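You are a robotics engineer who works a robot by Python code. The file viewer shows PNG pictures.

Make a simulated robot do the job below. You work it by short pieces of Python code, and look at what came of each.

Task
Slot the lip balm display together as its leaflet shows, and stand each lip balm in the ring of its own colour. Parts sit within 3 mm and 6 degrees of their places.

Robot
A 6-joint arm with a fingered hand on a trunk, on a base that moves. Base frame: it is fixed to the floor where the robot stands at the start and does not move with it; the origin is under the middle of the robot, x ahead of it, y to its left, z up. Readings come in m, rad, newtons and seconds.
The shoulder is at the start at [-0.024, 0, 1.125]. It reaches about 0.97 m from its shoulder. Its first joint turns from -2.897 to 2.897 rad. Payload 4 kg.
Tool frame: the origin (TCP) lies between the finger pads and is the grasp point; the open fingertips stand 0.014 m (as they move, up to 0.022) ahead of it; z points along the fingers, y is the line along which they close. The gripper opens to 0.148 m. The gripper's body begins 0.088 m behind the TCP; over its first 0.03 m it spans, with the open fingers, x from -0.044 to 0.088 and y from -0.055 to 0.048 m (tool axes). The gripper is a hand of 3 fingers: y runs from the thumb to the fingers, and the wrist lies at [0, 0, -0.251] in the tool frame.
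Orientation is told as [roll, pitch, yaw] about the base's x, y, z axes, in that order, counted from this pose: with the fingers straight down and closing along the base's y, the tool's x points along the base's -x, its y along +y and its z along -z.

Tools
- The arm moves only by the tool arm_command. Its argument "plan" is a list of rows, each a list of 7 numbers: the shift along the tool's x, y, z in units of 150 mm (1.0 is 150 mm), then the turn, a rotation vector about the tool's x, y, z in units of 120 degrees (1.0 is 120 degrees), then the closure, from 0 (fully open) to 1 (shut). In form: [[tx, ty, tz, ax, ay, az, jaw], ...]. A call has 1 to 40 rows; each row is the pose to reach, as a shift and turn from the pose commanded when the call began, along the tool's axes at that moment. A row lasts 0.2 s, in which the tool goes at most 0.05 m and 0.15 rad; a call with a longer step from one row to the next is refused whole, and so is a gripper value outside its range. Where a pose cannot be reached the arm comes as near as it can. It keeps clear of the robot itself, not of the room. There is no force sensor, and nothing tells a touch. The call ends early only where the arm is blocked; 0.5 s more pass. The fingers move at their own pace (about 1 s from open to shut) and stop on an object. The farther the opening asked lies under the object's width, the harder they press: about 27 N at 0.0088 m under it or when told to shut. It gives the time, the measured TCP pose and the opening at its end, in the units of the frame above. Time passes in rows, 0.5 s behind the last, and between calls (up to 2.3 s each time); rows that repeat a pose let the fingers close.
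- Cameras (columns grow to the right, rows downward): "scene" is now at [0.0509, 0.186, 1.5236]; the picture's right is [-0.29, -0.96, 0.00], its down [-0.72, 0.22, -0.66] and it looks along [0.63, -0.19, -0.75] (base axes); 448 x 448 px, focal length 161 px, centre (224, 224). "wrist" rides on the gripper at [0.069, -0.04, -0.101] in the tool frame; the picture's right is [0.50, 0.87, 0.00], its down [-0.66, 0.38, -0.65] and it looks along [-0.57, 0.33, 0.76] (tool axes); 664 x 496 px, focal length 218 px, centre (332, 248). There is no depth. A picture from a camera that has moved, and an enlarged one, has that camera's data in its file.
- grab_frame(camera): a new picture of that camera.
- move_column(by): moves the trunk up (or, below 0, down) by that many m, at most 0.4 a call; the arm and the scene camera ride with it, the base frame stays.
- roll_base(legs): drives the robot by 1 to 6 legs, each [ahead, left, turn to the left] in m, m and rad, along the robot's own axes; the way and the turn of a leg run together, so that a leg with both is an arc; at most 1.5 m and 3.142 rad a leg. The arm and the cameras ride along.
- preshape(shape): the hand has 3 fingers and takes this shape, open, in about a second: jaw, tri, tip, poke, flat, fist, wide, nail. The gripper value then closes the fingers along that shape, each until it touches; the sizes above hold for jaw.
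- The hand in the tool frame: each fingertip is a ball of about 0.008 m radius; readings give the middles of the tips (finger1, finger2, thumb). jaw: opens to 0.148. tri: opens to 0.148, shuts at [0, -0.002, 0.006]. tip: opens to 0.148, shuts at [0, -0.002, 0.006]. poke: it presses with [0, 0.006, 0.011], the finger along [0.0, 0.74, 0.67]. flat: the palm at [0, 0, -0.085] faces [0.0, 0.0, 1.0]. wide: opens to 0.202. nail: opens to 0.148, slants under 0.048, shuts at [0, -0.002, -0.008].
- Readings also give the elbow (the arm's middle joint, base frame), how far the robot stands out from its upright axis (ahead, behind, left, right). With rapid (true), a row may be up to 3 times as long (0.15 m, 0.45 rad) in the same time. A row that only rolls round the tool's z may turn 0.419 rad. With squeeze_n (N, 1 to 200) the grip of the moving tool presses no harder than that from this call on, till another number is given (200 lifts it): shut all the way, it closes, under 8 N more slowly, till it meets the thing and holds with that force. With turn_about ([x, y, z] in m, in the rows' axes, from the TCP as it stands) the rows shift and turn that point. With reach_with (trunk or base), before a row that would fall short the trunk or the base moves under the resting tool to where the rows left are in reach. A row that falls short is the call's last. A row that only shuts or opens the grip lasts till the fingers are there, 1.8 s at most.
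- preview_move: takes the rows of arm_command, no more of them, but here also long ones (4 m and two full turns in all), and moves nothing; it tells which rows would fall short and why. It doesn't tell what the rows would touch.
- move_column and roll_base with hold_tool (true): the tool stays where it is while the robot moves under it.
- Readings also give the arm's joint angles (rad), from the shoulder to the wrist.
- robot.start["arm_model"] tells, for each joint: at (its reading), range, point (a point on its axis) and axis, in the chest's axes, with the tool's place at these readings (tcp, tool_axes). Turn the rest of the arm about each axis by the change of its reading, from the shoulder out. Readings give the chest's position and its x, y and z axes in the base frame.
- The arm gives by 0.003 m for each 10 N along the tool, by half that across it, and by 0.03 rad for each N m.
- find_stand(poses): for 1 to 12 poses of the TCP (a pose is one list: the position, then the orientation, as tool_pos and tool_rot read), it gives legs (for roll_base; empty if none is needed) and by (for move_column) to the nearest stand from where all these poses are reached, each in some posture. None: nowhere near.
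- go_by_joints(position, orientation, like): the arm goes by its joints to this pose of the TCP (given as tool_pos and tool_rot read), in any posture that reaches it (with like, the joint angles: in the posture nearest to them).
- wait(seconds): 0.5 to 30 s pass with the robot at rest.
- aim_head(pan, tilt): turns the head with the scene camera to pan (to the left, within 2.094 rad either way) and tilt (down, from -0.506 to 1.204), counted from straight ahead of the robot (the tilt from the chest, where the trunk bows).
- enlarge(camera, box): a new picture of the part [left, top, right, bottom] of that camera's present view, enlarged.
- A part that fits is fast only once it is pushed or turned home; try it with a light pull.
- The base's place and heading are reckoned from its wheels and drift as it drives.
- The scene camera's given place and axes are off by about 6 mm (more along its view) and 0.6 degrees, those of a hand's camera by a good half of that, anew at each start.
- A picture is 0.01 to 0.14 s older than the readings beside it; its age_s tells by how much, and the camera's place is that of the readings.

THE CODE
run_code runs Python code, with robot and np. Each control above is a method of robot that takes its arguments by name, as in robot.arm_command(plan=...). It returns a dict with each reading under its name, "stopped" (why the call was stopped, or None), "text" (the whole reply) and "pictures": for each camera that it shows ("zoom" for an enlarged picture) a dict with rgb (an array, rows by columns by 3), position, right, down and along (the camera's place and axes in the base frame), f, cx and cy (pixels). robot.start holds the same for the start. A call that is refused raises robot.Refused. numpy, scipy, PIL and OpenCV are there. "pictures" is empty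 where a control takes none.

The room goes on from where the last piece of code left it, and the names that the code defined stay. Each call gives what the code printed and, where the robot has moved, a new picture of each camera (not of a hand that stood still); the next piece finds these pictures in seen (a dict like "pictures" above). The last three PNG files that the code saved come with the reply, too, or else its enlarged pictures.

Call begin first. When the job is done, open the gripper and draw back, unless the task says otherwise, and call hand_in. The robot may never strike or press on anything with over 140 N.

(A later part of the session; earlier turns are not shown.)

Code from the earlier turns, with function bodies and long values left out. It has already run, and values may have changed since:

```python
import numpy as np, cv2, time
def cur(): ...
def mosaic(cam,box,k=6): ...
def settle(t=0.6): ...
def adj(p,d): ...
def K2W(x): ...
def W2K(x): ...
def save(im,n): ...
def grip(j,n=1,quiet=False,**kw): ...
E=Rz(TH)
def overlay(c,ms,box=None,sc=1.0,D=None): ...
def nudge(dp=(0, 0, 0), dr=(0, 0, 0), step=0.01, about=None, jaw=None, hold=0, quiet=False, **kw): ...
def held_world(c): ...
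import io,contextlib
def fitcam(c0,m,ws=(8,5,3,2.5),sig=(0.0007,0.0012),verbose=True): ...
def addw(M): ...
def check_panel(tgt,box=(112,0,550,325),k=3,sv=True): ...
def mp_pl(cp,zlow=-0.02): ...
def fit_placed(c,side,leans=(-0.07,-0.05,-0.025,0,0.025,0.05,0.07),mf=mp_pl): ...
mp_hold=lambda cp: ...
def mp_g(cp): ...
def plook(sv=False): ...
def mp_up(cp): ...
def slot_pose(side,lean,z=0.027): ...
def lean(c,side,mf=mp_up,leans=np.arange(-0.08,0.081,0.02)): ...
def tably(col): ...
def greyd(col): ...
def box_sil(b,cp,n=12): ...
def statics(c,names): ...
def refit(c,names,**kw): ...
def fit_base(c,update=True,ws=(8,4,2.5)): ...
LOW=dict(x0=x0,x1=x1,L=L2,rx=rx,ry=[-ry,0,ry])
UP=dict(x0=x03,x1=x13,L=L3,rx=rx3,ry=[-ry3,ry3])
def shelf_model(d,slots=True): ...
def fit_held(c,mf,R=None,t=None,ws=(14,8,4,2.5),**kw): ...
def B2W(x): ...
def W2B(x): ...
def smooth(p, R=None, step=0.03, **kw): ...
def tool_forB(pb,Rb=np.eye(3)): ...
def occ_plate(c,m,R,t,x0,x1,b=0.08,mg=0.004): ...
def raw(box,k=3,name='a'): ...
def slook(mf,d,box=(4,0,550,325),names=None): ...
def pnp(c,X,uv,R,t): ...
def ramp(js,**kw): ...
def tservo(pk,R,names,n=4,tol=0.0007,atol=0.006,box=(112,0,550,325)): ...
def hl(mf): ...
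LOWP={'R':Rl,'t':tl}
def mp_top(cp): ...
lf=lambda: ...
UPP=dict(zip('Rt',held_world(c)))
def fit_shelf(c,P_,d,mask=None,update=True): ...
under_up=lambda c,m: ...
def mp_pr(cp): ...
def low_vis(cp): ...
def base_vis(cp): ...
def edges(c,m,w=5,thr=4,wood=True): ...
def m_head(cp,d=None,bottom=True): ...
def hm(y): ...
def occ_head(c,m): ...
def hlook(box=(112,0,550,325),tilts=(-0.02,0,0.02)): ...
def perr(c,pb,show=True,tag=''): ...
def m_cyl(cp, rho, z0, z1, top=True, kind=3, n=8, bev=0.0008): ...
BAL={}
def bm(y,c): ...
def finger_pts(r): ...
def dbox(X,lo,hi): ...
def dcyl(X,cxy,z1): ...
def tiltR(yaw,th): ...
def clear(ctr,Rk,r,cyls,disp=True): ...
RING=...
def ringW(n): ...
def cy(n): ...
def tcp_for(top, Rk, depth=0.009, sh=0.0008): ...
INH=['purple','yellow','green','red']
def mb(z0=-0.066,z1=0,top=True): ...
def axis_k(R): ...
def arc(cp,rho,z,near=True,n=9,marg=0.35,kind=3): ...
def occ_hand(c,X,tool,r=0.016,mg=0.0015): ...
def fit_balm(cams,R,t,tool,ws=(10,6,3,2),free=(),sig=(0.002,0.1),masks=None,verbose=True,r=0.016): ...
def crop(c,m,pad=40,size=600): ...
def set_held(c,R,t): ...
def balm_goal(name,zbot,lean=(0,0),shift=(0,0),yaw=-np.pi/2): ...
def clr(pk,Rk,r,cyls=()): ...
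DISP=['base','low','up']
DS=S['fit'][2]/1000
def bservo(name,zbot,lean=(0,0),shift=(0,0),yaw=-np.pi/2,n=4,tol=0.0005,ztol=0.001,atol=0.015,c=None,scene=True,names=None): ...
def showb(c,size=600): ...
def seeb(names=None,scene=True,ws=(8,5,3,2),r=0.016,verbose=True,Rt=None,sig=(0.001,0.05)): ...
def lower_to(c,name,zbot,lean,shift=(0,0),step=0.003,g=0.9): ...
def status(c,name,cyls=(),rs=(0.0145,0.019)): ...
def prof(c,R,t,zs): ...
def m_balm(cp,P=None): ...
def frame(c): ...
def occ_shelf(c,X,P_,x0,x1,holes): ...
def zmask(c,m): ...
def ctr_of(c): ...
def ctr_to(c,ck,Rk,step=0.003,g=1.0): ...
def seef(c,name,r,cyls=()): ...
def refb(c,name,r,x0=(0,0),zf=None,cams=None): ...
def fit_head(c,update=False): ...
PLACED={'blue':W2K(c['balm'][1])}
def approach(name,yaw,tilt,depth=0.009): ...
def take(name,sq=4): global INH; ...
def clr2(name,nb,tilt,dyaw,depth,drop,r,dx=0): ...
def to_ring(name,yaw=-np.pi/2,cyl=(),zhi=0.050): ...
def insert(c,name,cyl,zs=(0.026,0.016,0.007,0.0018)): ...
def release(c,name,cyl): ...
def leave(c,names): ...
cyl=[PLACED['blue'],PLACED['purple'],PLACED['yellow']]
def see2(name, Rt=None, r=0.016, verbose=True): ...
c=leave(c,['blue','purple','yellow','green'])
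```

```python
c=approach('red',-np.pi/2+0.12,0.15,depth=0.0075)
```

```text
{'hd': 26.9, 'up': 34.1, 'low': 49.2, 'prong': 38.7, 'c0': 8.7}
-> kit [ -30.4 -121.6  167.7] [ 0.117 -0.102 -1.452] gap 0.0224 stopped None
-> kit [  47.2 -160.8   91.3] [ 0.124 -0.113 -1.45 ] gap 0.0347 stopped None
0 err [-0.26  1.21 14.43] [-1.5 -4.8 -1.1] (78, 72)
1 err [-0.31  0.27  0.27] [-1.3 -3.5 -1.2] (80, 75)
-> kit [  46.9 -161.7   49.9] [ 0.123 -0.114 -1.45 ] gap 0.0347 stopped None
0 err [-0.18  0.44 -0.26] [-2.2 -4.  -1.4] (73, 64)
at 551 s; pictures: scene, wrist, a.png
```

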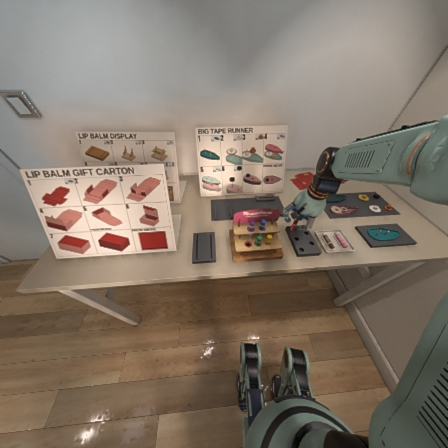

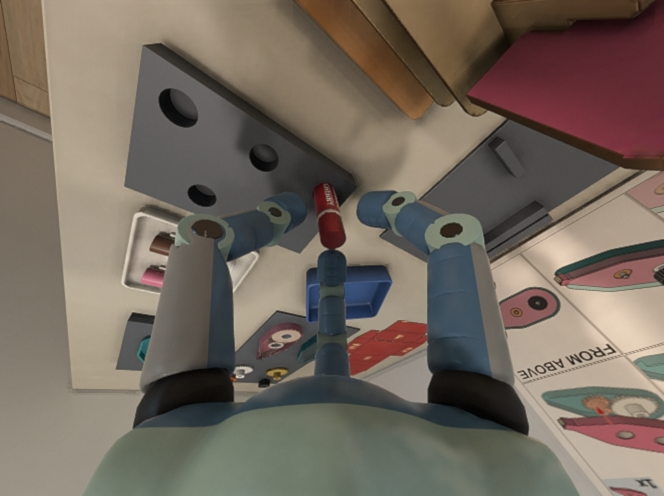

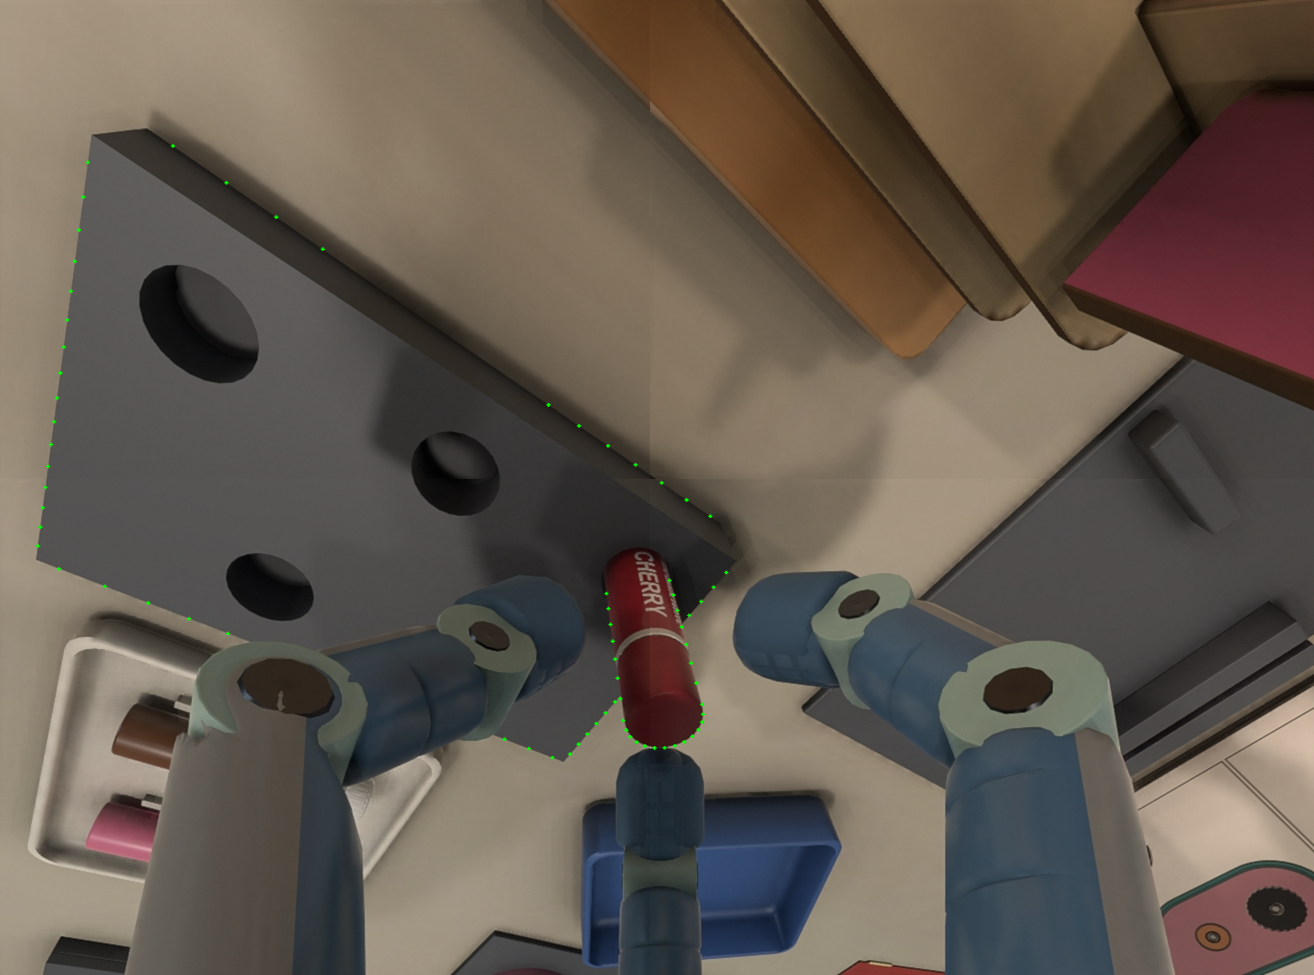

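```python
c=take('red')
```

```text
jaw 0.92 gap 0.0179 tips [[0.0119, 0.0065, 0.0049], [-0.0115, 0.0071, 0.0049], [-0.0001, -0.0159, 0.0052]] None
balm top [  46.33 -160.42   52.94] bot [  45.74 -158.03  -14.02] axis [ 0.009 -0.036  0.999] [(44, 41)] sd [0.31 0.23 0.3  9.46 8.67] {}
   in tool top [-0.2   0.42 -1.39] axis [-0.039  0.157 -0.987]
balm top [  46.56 -160.25   74.9 ] bot [  48.39 -160.27    7.93] axis [-0.027  0.     1.   ] [(63, 62)] sd [0.16 0.1  0.19 1.32 1.62] {}
   in tool top [ 0.82 -0.17 -2.31] axis [-0.001  0.127 -0.992]
-> kit [  48.7 -160.9  157.3] [ 0.123 -0.114 -1.45 ] gap 0.0167 stopped None
balm top [  46.55 -159.41  157.95] bot [  53.77 -161.16   91.36] axis [-0.108  0.026  0.994] [(58, 54)] sd [0.15 0.1  0.18 1.38 1.5 ] {}
   in tool top [ 1.64 -1.38 -2.68] axis [ 0.036  0.048 -0.998]
at 558 s; pictures: scene, wrist, a.png
```

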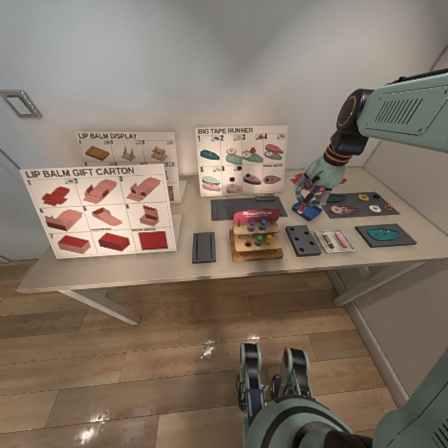

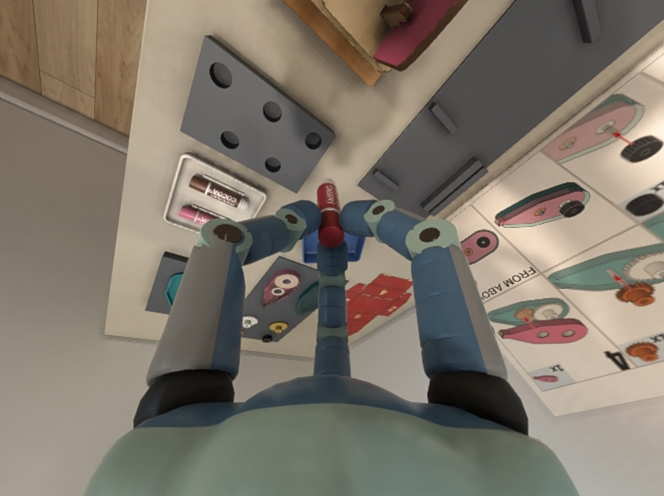

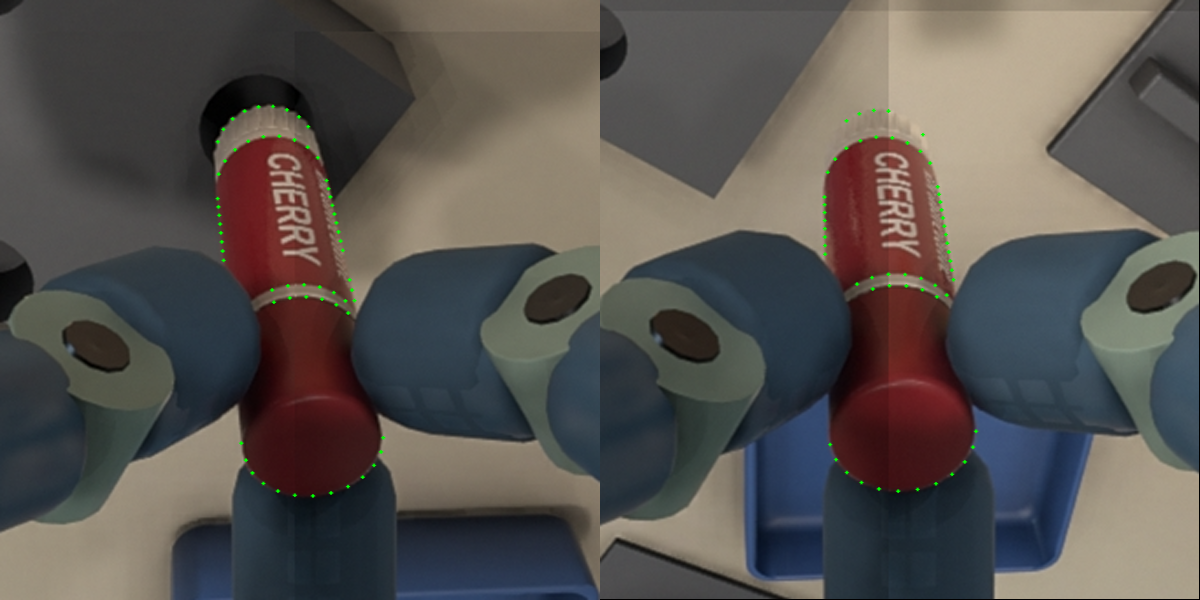

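```python
cyl=[PLACED['blue'],PLACED['purple'],PLACED['green']]
for dy in (0,0.04,0.08):
    pk,Rk,bot,a=balm_goal('red',0.002,yaw=-np.pi/2+dy); print(dy,clr(pk,Rk,0.0155,cyl),clr(pk,Rk,0.0185,cyl))
smooth(K2W([-0.03,-0.16,0.158]),step=0.025)
c=to_ring('red',yaw=-np.pi/2+0.04,cyl=cyl)
```

```text
0 {'hd': 27.3, 'up': 3.0, 'low': 19.6, 'prong': 24.4, 'c0': 3.1, 'c1': 12.3, 'c2': 1.7} {'hd': 26.1, 'up': 1.6, 'low': 19.5, 'prong': 24.1, 'c0': 2.2, 'c1': 12.2, 'c2': 1.1}
0.04 {'hd': 25.5, 'up': 2.4, 'low': 19.6, 'prong': 26.0, 'c0': 2.1, 'c1': 10.9, 'c2': 2.6} {'hd': 24.2, 'up': 0.9, 'low': 19.5, 'prong': 25.8, 'c0': 1.2, 'c1': 10.9, 'c2': 2.1}
0.08 {'hd': 23.7, 'up': 1.8, 'low': 19.6, 'prong': 27.6, 'c0': 1.3, 'c1': 9.5, 'c2': 3.5} {'hd': 22.4, 'up': 0.2, 'low': 19.5, 'prong': 27.4, 'c0': 0.4, 'c1': 9.5, 'c2': 3.0}
-> kit [ -31.2 -159.8  153.7] [ 0.123 -0.108 -1.449] gap 0.0179 stopped None
at seat {'hd': 25.5, 'up': 2.0, 'low': 18.6, 'prong': 25.8, 'c0': 1.5, 'c1': 10.9, 'c2': 2.3} {'hd': 24.0, 'up': 0.4, 'low': 18.4, 'prong': 25.6, 'c0': 0.4, 'c1': 10.9, 'c2': 1.8}
-> kit [ -40.5 -109.4  159.1] [ 0.07  -0.004 -1.526] gap 0.018 stopped None
-> kit [-34.   31.7 152.4] [ 0.067 -0.007 -1.531] gap 0.0187 stopped None
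-> kit [-30.5  31.8 113.4] [ 0.06  -0.011 -1.532] gap 0.0187 stopped None
balm top [-31.96  33.63 116.05] bot [-34.52  34.56  49.11] axis [ 0.038 -0.014  0.999] [(63, 60), (52, 51)] sd [0.08 0.07 0.12 1.03 1.12] {}
   in tool top [ 1.01 -0.7  -2.57] axis [ 0.014  0.084 -0.996]
   cam (160, 133, array([-1.7,  0.3, -0.3,  0.4, -0.2,  1.9]))
0 bot [-34.5  34.6  49.1] err [-4.01 -0.03] 7.11 axis [ 0.038 -0.014] ang [14. 38. -0.] held [0.014 0.084] (160, 133)
1 bot [-30.7  34.7  41.7] err [-0.23  0.14] -0.25 axis [ 0.    -0.016] ang [16.  0. -6.] held [0.014 0.085] (158, 120)
0 bot [-30.7  34.7  41.7] err [-0.23  0.14] 8.25 axis [ 0.    -0.016] ang [16.  0. -6.] held [0.014 0.085] (158, 120)
1 bot [-31.   35.   32.5] err [-0.47  0.37] -0.97 axis [ 0.    -0.019] ang [19.  0. -7.] held [0.012 0.084] (153, 119)
top [-31.   33.7  99.5] bot [-31.   35.   32.5] at hole [-0.47  0.45] axis [ 0.    -0.019] held [0.012 0.084] [ 0.9 -0.8 -2.6] [{'hd': 29.0, 'up': 24.2, 'low': 49.8, 'prong': 37.0, 'c0': 23.5, 'c1': 14.8, 'c2': 18.9}, {'hd': 27.4, 'up': 23.3, 'low': 49.4, 'prong': 35.4, 'c0': 21.4, 'c1': 13.8, 'c2': 17.8}]
at 567 s; pictures: scene, wrist, a.png
```

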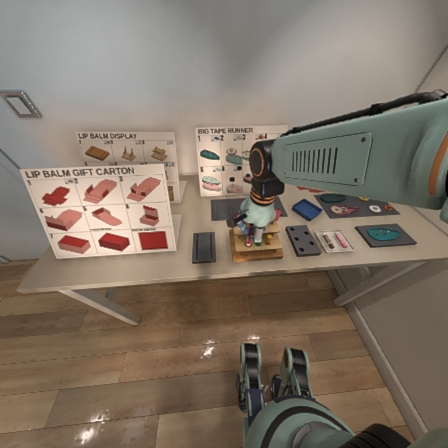

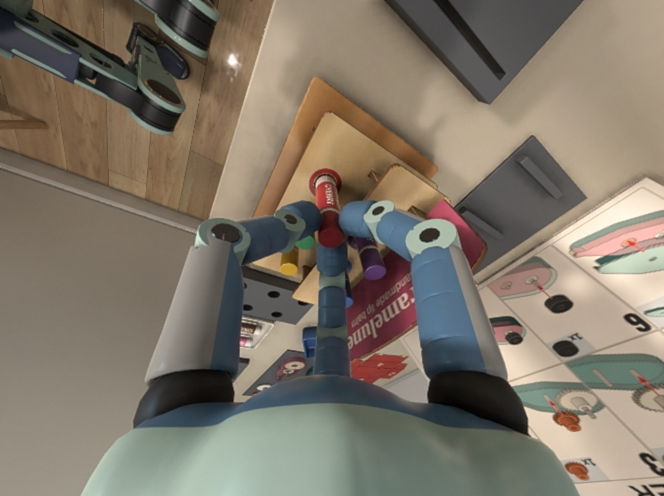

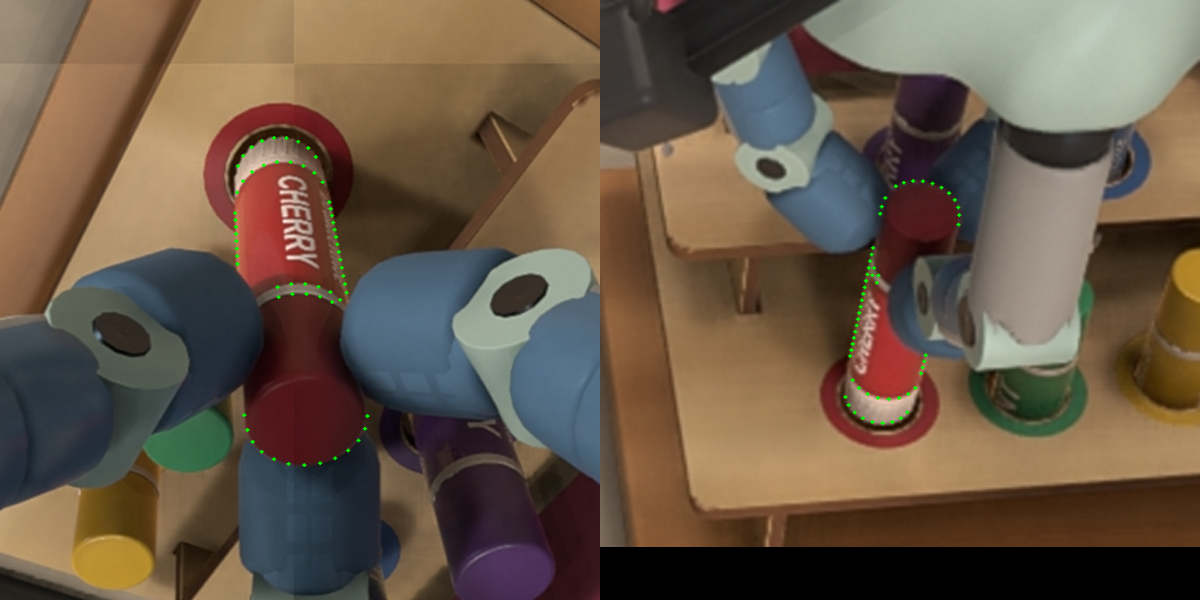

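```python
nudge([0.0003,-0.0003,-0.007],step=0.0025,hold=2,quiet=True)
c=seeb(verbose=False); status(c,'red',cyl,rs=(0.0155,))
a=axis_k(c['balm'][0]); hw=ringW('red')-[0,0,0.002]
R,t=c['balm']; at=t+R[:,2]*(hw[2]-t[2])/R[2,2]; e=W2K(at)-W2K(hw)
nudge([-0.7*e[0],-0.7*e[1],-0.004],[a[1],-0.02-a[0],0],about=cur()[0]+(hw-c['tool'][0]),step=0.002,hold=2,quiet=True)
c=seeb(verbose=False); status(c,'red',cyl,rs=(0.0155,))
def lower2(c,name,zbot,g=0.7):
    # keep the balm's axis in the middle of the hole on the way down
    R,t=c['balm']; a=axis_k(R); top=W2K(t); h=W2K(ringW(name))-[0,0,0.002]
    dz=zbot-(top[2]-a[2]*0.067); at=top+a*(h[2]-top[2]-dz)/a[2]; e=at-h
    nudge([-g*e[0],-g*e[1],dz],step=0.0025,hold=2,quiet=True)
lower2(c,'red',0.012)
c=see2('red'); status(c,'red',cyl,rs=(0.0155,0.0185)); showb(c)
```

```text
top [-30.8  33.2  93.8] bot [-31.1  35.2  26.8] at hole [-0.63  0.6 ] axis [ 0.005 -0.031] held [-0.002  0.087] [ 0.6 -0.8 -2.5] [{'hd': 28.1, 'up': 18.8, 'low': 44.1, 'prong': 34.6, 'c0': 19.4, 'c1': 13.6, 'c2': 13.9}]
top [-30.2  34.2  89.1] bot [-29.8  34.8  22.1] at hole [0.71 0.14] axis [-0.007 -0.009] held [-0.012  0.093] [ 0.6 -0.9 -2.6] [{'hd': 28.2, 'up': 14.8, 'low': 39.1, 'prong': 32.6, 'c0': 18.1, 'c1': 12.3, 'c2': 11.5}]
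shelf [22.9   1.16 30.62] [ 0.  -0.9  3.4] 64
shelf [35.66  1.48 60.82] [ 1.2  1.3 -0.4] 64
shelf [22.36  0.2  30.61] [ 0.4 -1.2  3.1] 104
balm top [-32.09  34.51  79.38] bot [-31.26  36.14  12.41] axis [-0.012 -0.024  1.   ] [(40, 37), (12, 11)] sd [0.22 0.2  0.25 7.08 6.25] {}
   in tool top [ 0.66 -1.09 -2.3 ] axis [-0.028  0.089 -0.996]
top [-32.1  34.5  79.4] bot [-31.3  36.1  12.4] at hole [-0.95  1.15] axis [-0.012 -0.024] held [-0.028  0.089] [ 0.7 -1.1 -2.3] [{'hd': 29.9, 'up': 8.7, 'low': 29.7, 'prong': 31.9, 'c0': 14.0, 'c1': 12.9, 'c2': 6.4}, {'hd': 28.7, 'up': 7.6, 'low': 29.3, 'prong': 31.3, 'c0': 12.6, 'c1': 12.8, 'c2': 5.0}]
at 571 s; pictures: scene, wrist, a.png
```

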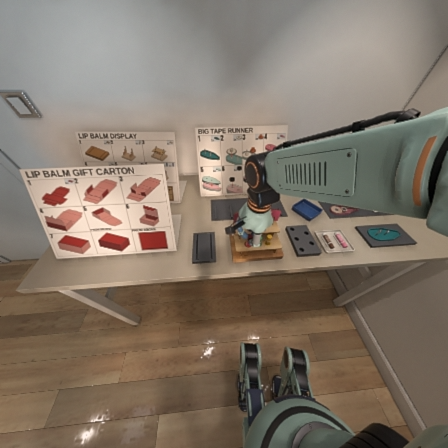

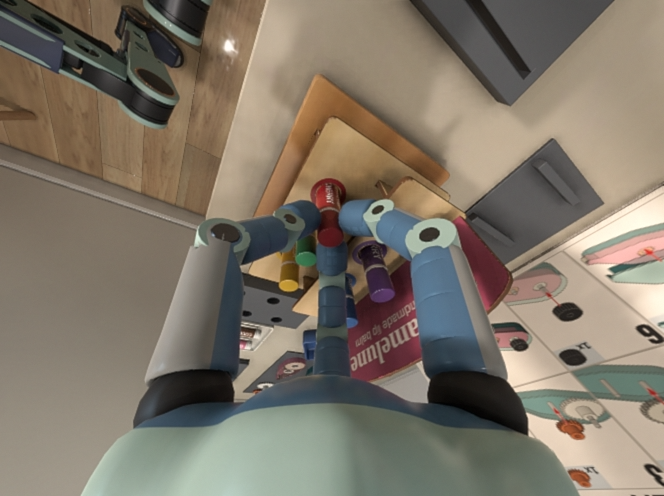

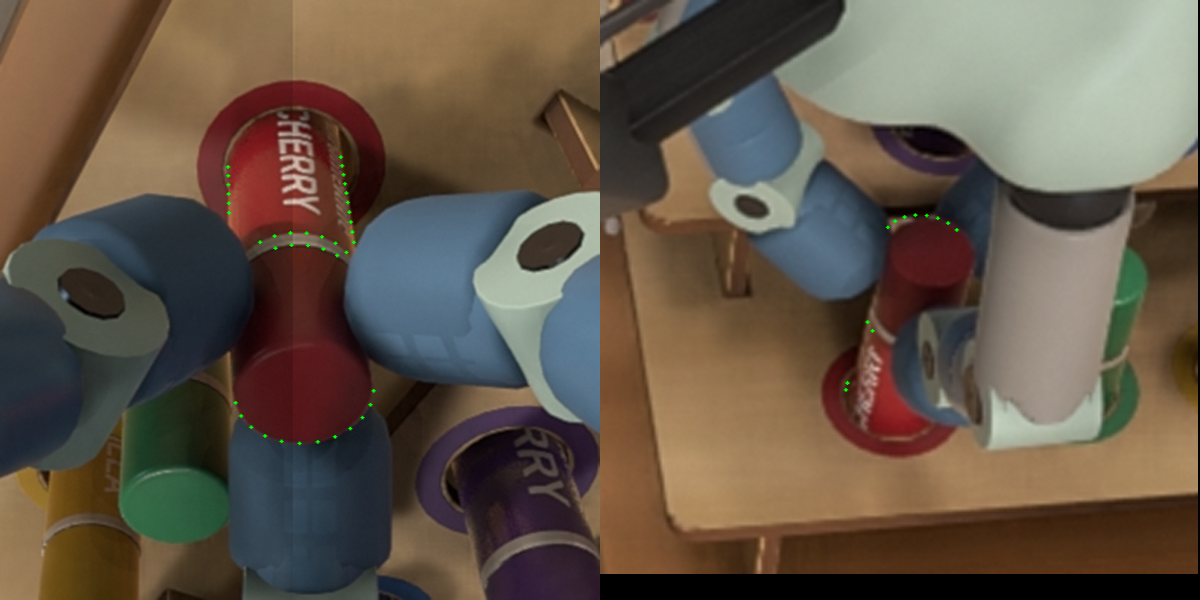

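```python
def frameS(c):
    with contextlib.redirect_stdout(io.StringIO()): sb=refit(c['S'],['base'])
    fit_shelf(sb,LOWP,LOW,under_up,update=False)
c=seeb(verbose=False); status(c,'red',cyl,rs=(0.0155,)); frameS(c)
for zb in (0.006,0.0028):
    lower2(c,'red',zb)
    c=seeb(verbose=False); status(c,'red',cyl,rs=(0.0155,0.0185)); frameS(c)
showb(c)
```

```text
top [-32.5  33.3  79.4] bot [-31.6  35.2  12.4] at hole [-1.29  0.17] axis [-0.013 -0.028] held [-0.031  0.09 ] [ 0.7 -1.1 -2.4] [{'hd': 30.3, 'up': 8.9, 'low': 29.6, 'prong': 32.1, 'c0': 13.7, 'c1': 13.9, 'c2': 5.2}]
shelf [22.35  0.2  30.61] [ 0.4 -1.2  3.1] 104
top [-30.4  34.4  73.1] bot [-30.   35.5   6.1] at hole [0.35 0.51] axis [-0.005 -0.016] held [-0.019  0.096] [ 0.5 -0.9 -2.1] [{'hd': 28.5, 'up': 4.2, 'low': 23.5, 'prong': 29.2, 'c0': 9.4, 'c1': 11.6, 'c2': 4.8}, {'hd': 27.3, 'up': 2.9, 'low': 23.2, 'prong': 28.8, 'c0': 8.2, 'c1': 11.5, 'c2': 3.8}]
shelf [22.35  0.25 30.62] [ 0.1 -1.2  2.4] 96
top [-32.7  33.4  69.3] bot [-30.6  34.9   2.4] at hole [-0.93 -0.26] axis [-0.031 -0.022] held [-0.024  0.071] [ 0.4 -1.1 -2.1] [{'hd': 30.5, 'up': 5.2, 'low': 19.8, 'prong': 30.5, 'c0': 8.5, 'c1': 13.8, 'c2': 1.7}, {'hd': 29.3, 'up': 3.8, 'low': 19.5, 'prong': 30.0, 'c0': 7.4, 'c1': 13.8, 'c2': 0.8}]
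shelf [22.35  0.24 30.61] [ 0.1 -1.1  3.7] 92
at 573 s; pictures: scene, wrist, a.png
```

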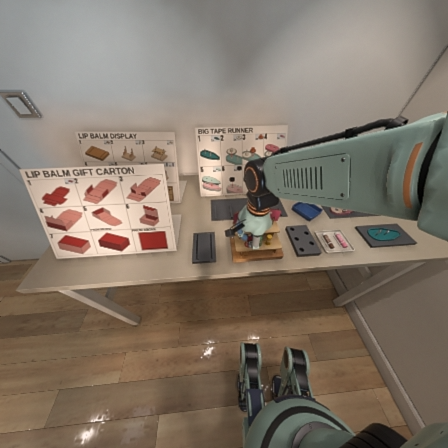

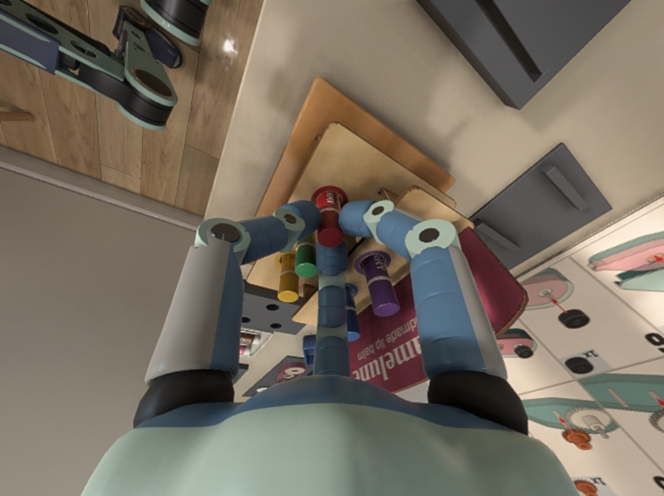

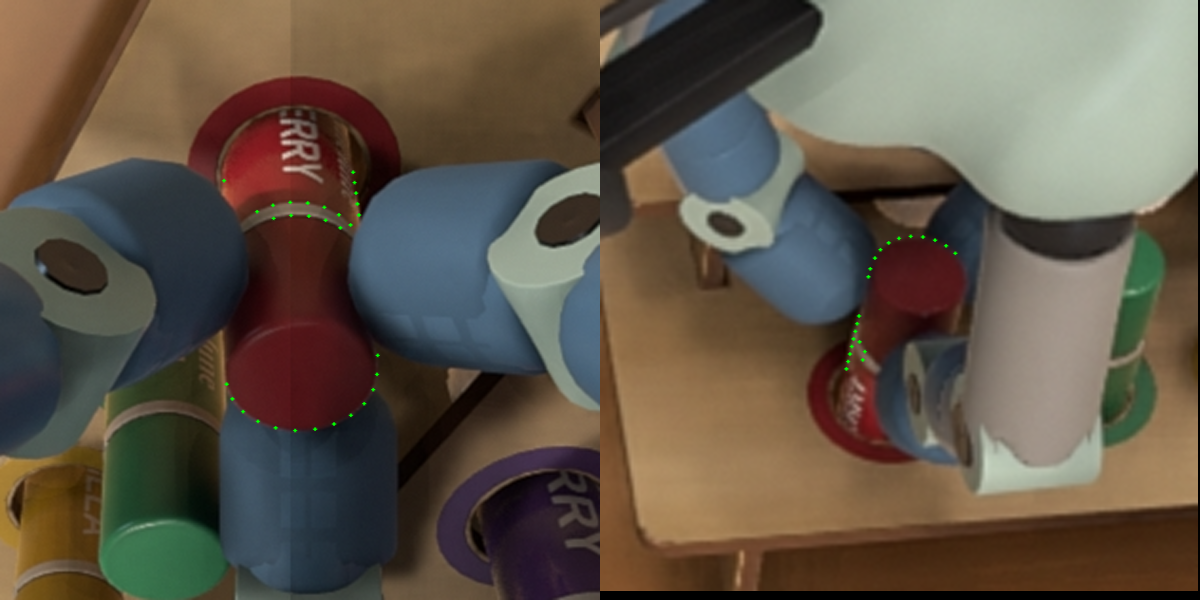

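```python
c=release(c,'red',cyl); frameS(c)
```

```text
jaw 0.92 gap 0.018 tips [[0.0136, 0.0069, 0.0051], [-0.0124, 0.0072, 0.0048], [-0.0002, -0.0159, 0.0052]] None
jaw 0.855 gap 0.0204 tips [[0.015, 0.0093, 0.0065], [-0.0158, 0.0093, 0.0063], [0.0, -0.0181, 0.0057]] None
balm top [-30.95  35.12  67.94] bot [-31.47  35.74   0.94] axis [ 0.008 -0.009  1.   ] [(40, 39), (34, 34)] sd [0.11 0.09 0.12 5.29 4.65] {}
top [-31.   35.1  67.9] bot [-31.5  35.7   0.9] at hole [-0.75  0.88] axis [ 0.008 -0.009] held [-0.01   0.082] [ 2.2 -0.1 -0.8] [{'hd': 29.3, 'up': 3.8, 'low': 19.6, 'prong': 30.0, 'c0': 7.4, 'c1': 13.7, 'c2': 0.9}]
[-30.6  33.1  61.5]
shelf [22.37  0.26 30.62] [ 0.1 -1.2  3.8] 93
at 575 s; pictures: scene, wrist, a.png
```

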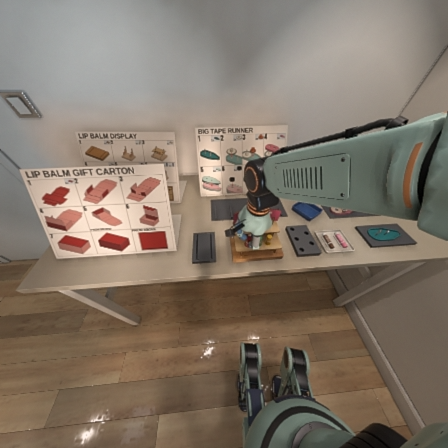

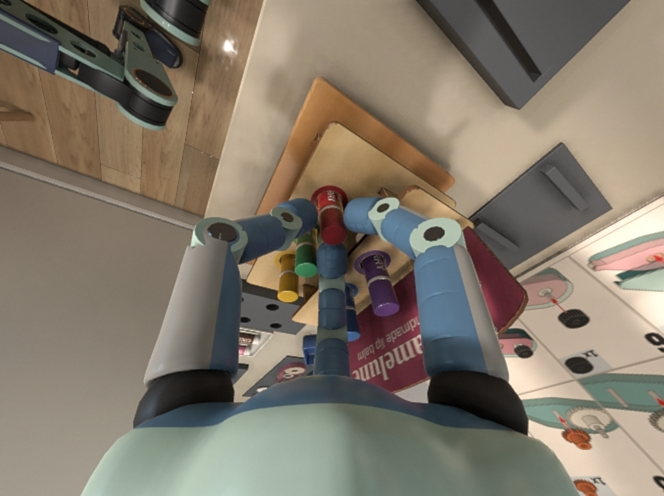

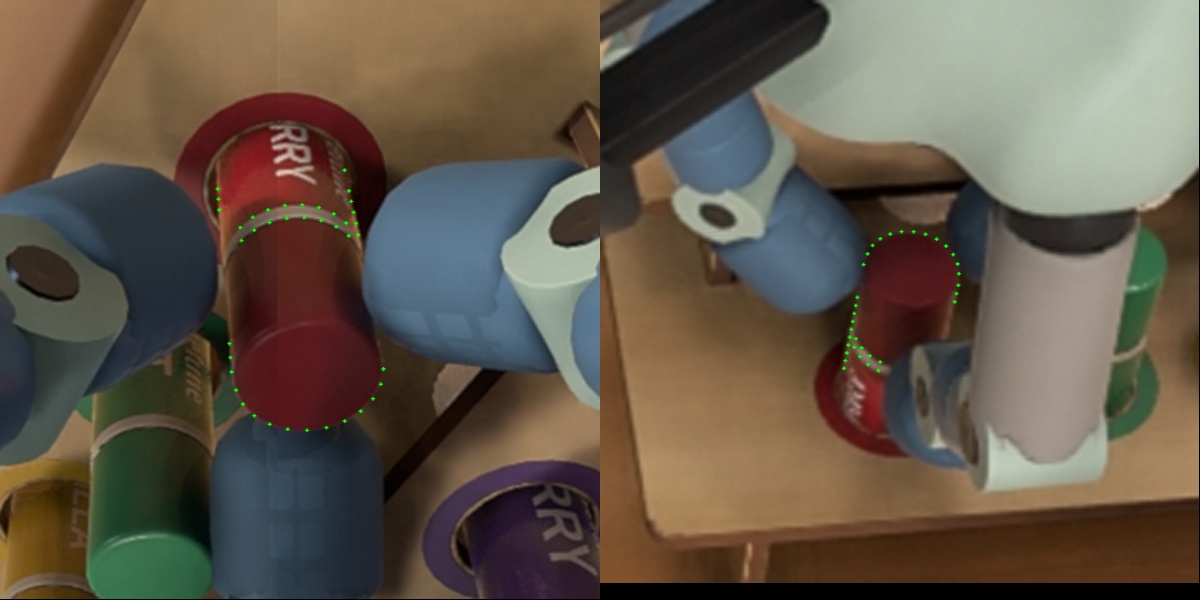

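```python
nudge([-0.0002,0.0015,0.001],step=0.001,hold=1,quiet=True)
nudge([0,0,0.012],step=0.004,quiet=True)
nudge([-0.002,0,0.016],step=0.005,quiet=True)
smooth(K2W([-0.045,0.02,0.165]),step=0.02)
smooth(K2W([-0.045,-0.035,0.185]),E@tiltR(-np.pi/2,0.35),step=0.02)
grip(0.3,3,quiet=True)
settle(1.0)
c=seeb(verbose=False,Rt=c['balm'],r=0.06); mm=[]
for n in RING:
    c=refb(c,n,0.06); R,t=c['balm']; PLACED[n]=W2K(t); mm.append(c['mms'][0])
    mid=W2B(t-R[:,2]*0.034); print('  ',n,'centre in base frame',(mid*1000).round(1),'tilt deg',round(float(np.degrees(np.arccos(R[2,2]))),1),'to ring',((W2K(t-R[:,2]*0.034)-W2K(ringW(n)))[:2]*1000).round(1))
cb=frame(c); mh=fit_head(cb); frameS(c)
for s_ in (-1,1):
    try: lean(cb,s_,mp_pr)
    except Exception as e: print(e)
save(overlay(c,[c['mm'],np.vstack(mm),mh]),'b')
```

```text
-> kit [-43.2  18.9 165.6] [ 0.08  -0.084 -1.533] gap 0.0214 stopped None
-> kit [-45.7 -34.8 186.3] [ 0.277 -0.272 -1.548] gap 0.0218 stopped None
balm top [ 12.45 -18.65  98.67] bot [ 12.03 -18.26  31.67] axis [ 0.006 -0.006  1.   ] [(63, 52), (64, 63)] sd [0.17 0.05 0.2  2.09 2.15] {}
   blue centre in base frame [ 12.8 -19.   64.7] tilt deg 0.5 to ring [0.3 0.8]
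balm top [12.57 21.01 98.73] bot [12.19 21.1  31.73] axis [ 0.006 -0.001  1.   ] [(63, 59), (68, 67)] sd [0.12 0.03 0.15 1.52 2.  ] {}
   purple centre in base frame [13.1 20.5 64.7] tilt deg 0.3 to ring [0.5 0.3]
balm top [-29.6  -33.9   67.72] bot [-29.9  -33.45   0.72] axis [ 0.004 -0.007  1.   ] [(62, 59), (58, 58)] sd [0.14 0.08 0.18 4.35 5.43] {}
   yellow centre in base frame [-29.3 -34.1  33.7] tilt deg 0.5 to ring [ 0.5 -0.1]
balm top [-30.94  -0.17  67.55] bot [-30.87   0.27   0.55] axis [-0.001 -0.007  1.   ] [(62, 54), (51, 49)] sd [0.13 0.05 0.17 2.6  4.96] {}
   green centre in base frame [-30.3  -0.4  33.6] tilt deg 0.4 to ring [-0.5 -0.4]
balm top [-30.63  35.17  67.41] bot [-31.53  35.05   0.42] axis [0.013 0.002 1.   ] [(62, 55), (52, 52)] sd [0.11 0.04 0.15 1.63 4.62] {}
   red centre in base frame [-30.3  34.7  33.4] tilt deg 0.8 to ring [-0.6  0.5]
cam (66, 66, array([ 0.2, -0.1,  0.3,  0.2,  1.4, -1. ]))
shelf [22.83  0.2  30.56] [-0.2 -1.7  3.4] 104
shelf [35.85  0.39 60.71] [ 1.3  1.  -1. ] 97
header [35.55  0.09 71.27] up [-0.0031  0.0006  1.    ] moved [0.34 0.33 0.28] 91
shelf [22.47  0.13 30.61] [ 0.2 -1.2  3.1] 121
panel -1 lean [-0.0033  0.0007  0.0002] org [  0.11 -59.74  27.  ] tip [ 35.16 -59.5   96.98] n 12 sc 11.8
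panel 1 lean [ 0.0037 -0.0006  0.0016] org [ 0.06 60.27 27.  ] tip [35.02 60.07 97.02] n 19 sc 12.1
at 583 s; pictures: scene, wrist, b.png
```

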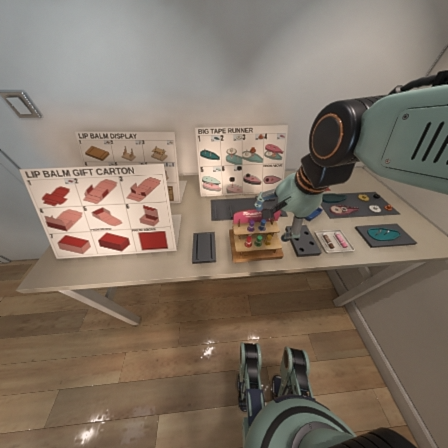

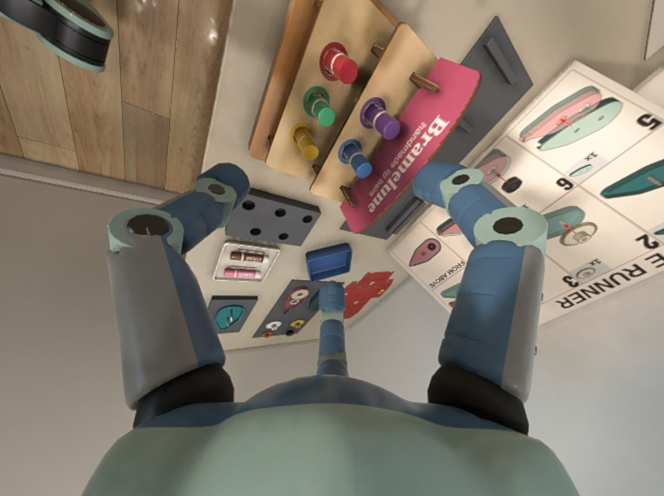

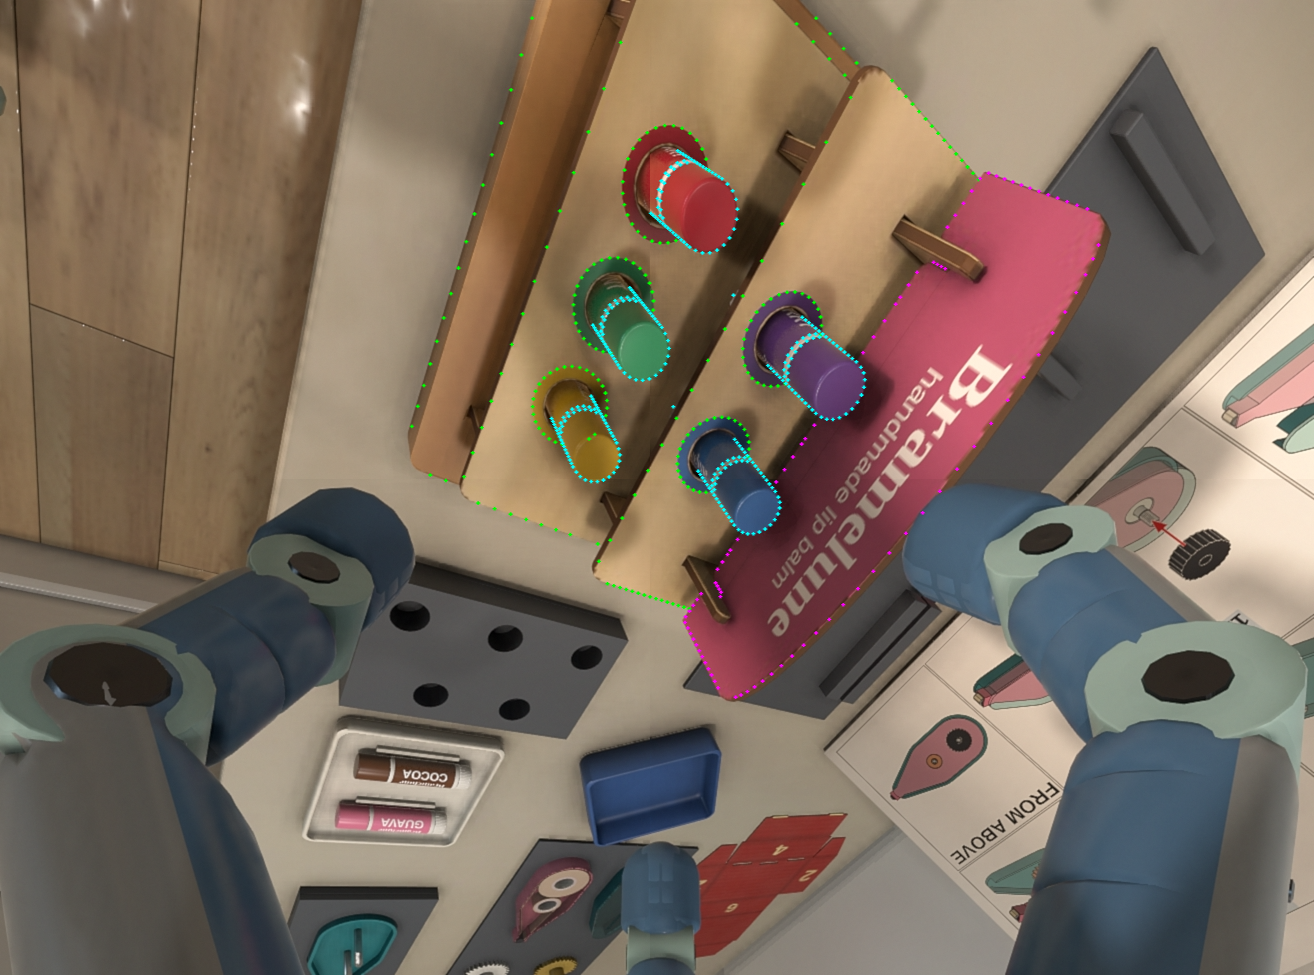

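```python
smooth(K2W([-0.09,-0.10,0.30]),E@tiltR(-np.pi/2,0.25),step=0.03)
grip(0.0,3,squeeze_n=200)
settle(4.0)
S=mosaic('scene',(214,180,288,270),6); addw(S); S=adj(S,DS); S=fitcam(S,statics(S,DISP),ws=(6,3,2.5),sig=(0.002,0.003)); S['scene']=True
for n in RING:
    R,t,mms,P=fit_balm([S],E.copy(),K2W(PLACED[n]),None,ws=(5,3,2),masks=zmask,sig=(np.array([0.002,0.002,0.0003]),0.05),verbose=False)
    print(n,'top moved',((W2K(t)-PLACED[n])*1000).round(1),'tilt',round(float(np.degrees(np.arccos(R[2,2]))),1))
fit_shelf(S,LOWP,LOW,under_up,update=False); fit_shelf(S,UPP,UP,update=False)
M=mosaic('scene',(180,170,400,280),6); save(M['rgb'],'final')
```

```text
-> kit [ -89.4 -100.2  299.9] [ 0.196 -0.204 -1.563] gap 0.1023 stopped None
jaw 0.0 gap 0.1474 tips [[0.0711, 0.0409, 0.006], [-0.0712, 0.0415, 0.0056], [-0.0001, -0.0818, 0.0059]] None
camfit n 264 inl 262 med 0.22 d [ 0.26  0.55 -0.31  1.31  0.34  3.48]
blue top moved [ 0.1 -0.1  0. ] tilt 0.4
purple top moved [ 0.1 -0.   0. ] tilt 0.3
yellow top moved [ 0.1 -0.  -0. ] tilt 0.6
green top moved [ 0.1 -0.1  0. ] tilt 0.5
red top moved [ 0.  -0.1 -0. ] tilt 0.2
shelf [22.48  0.06 30.61] [ 0.5 -1.3  2.1] 121
shelf [35.41  0.23 60.78] [ 0.9  1.6 -2.9] 102
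at 591 s; pictures: scene, wrist, final.png
```

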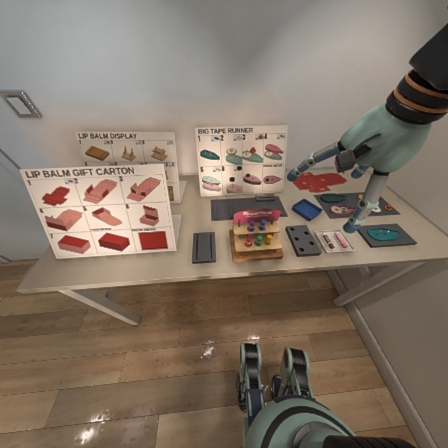

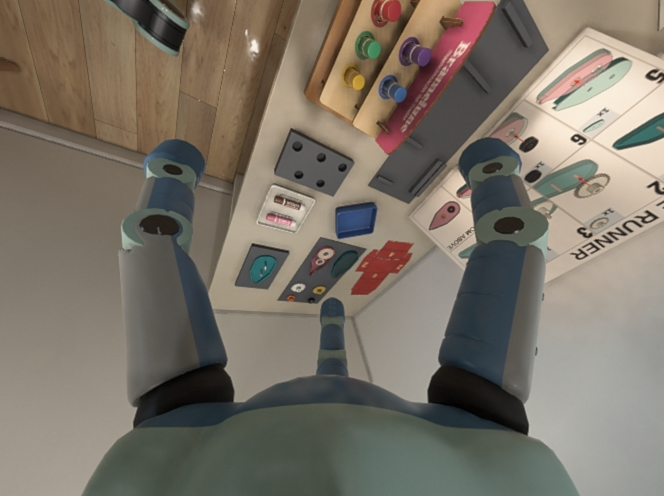

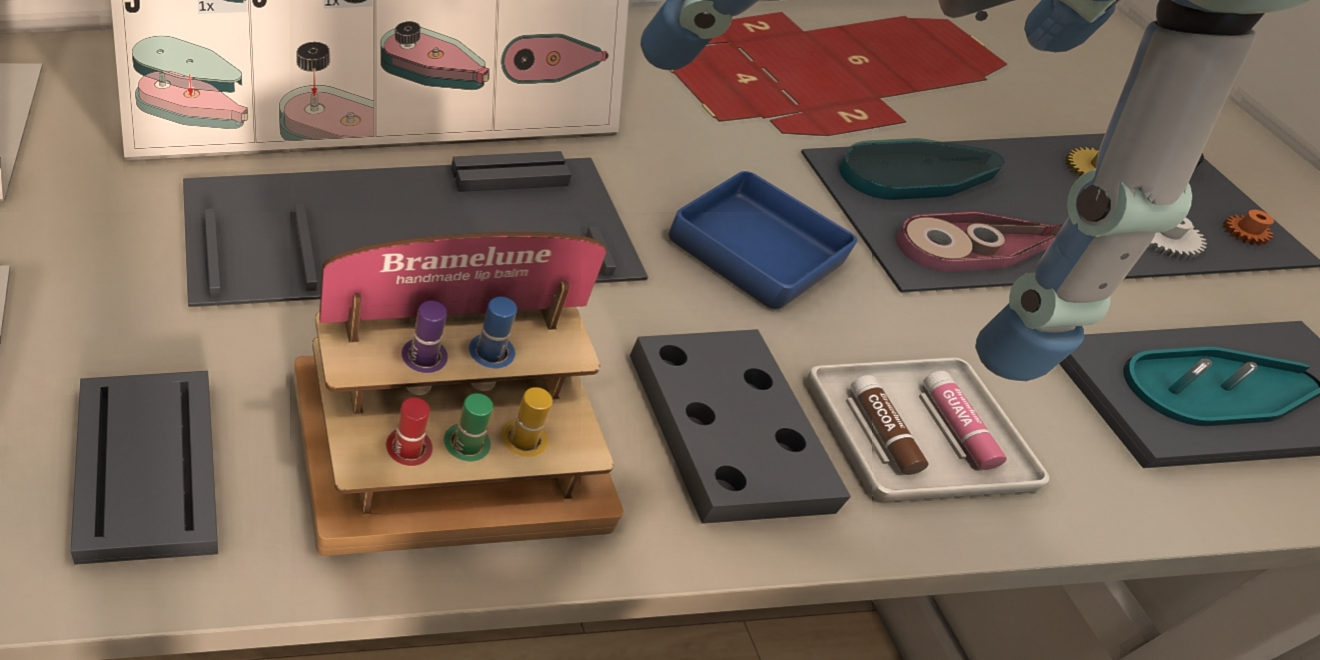

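Request:
hand_in()

```text
Handed in.
```

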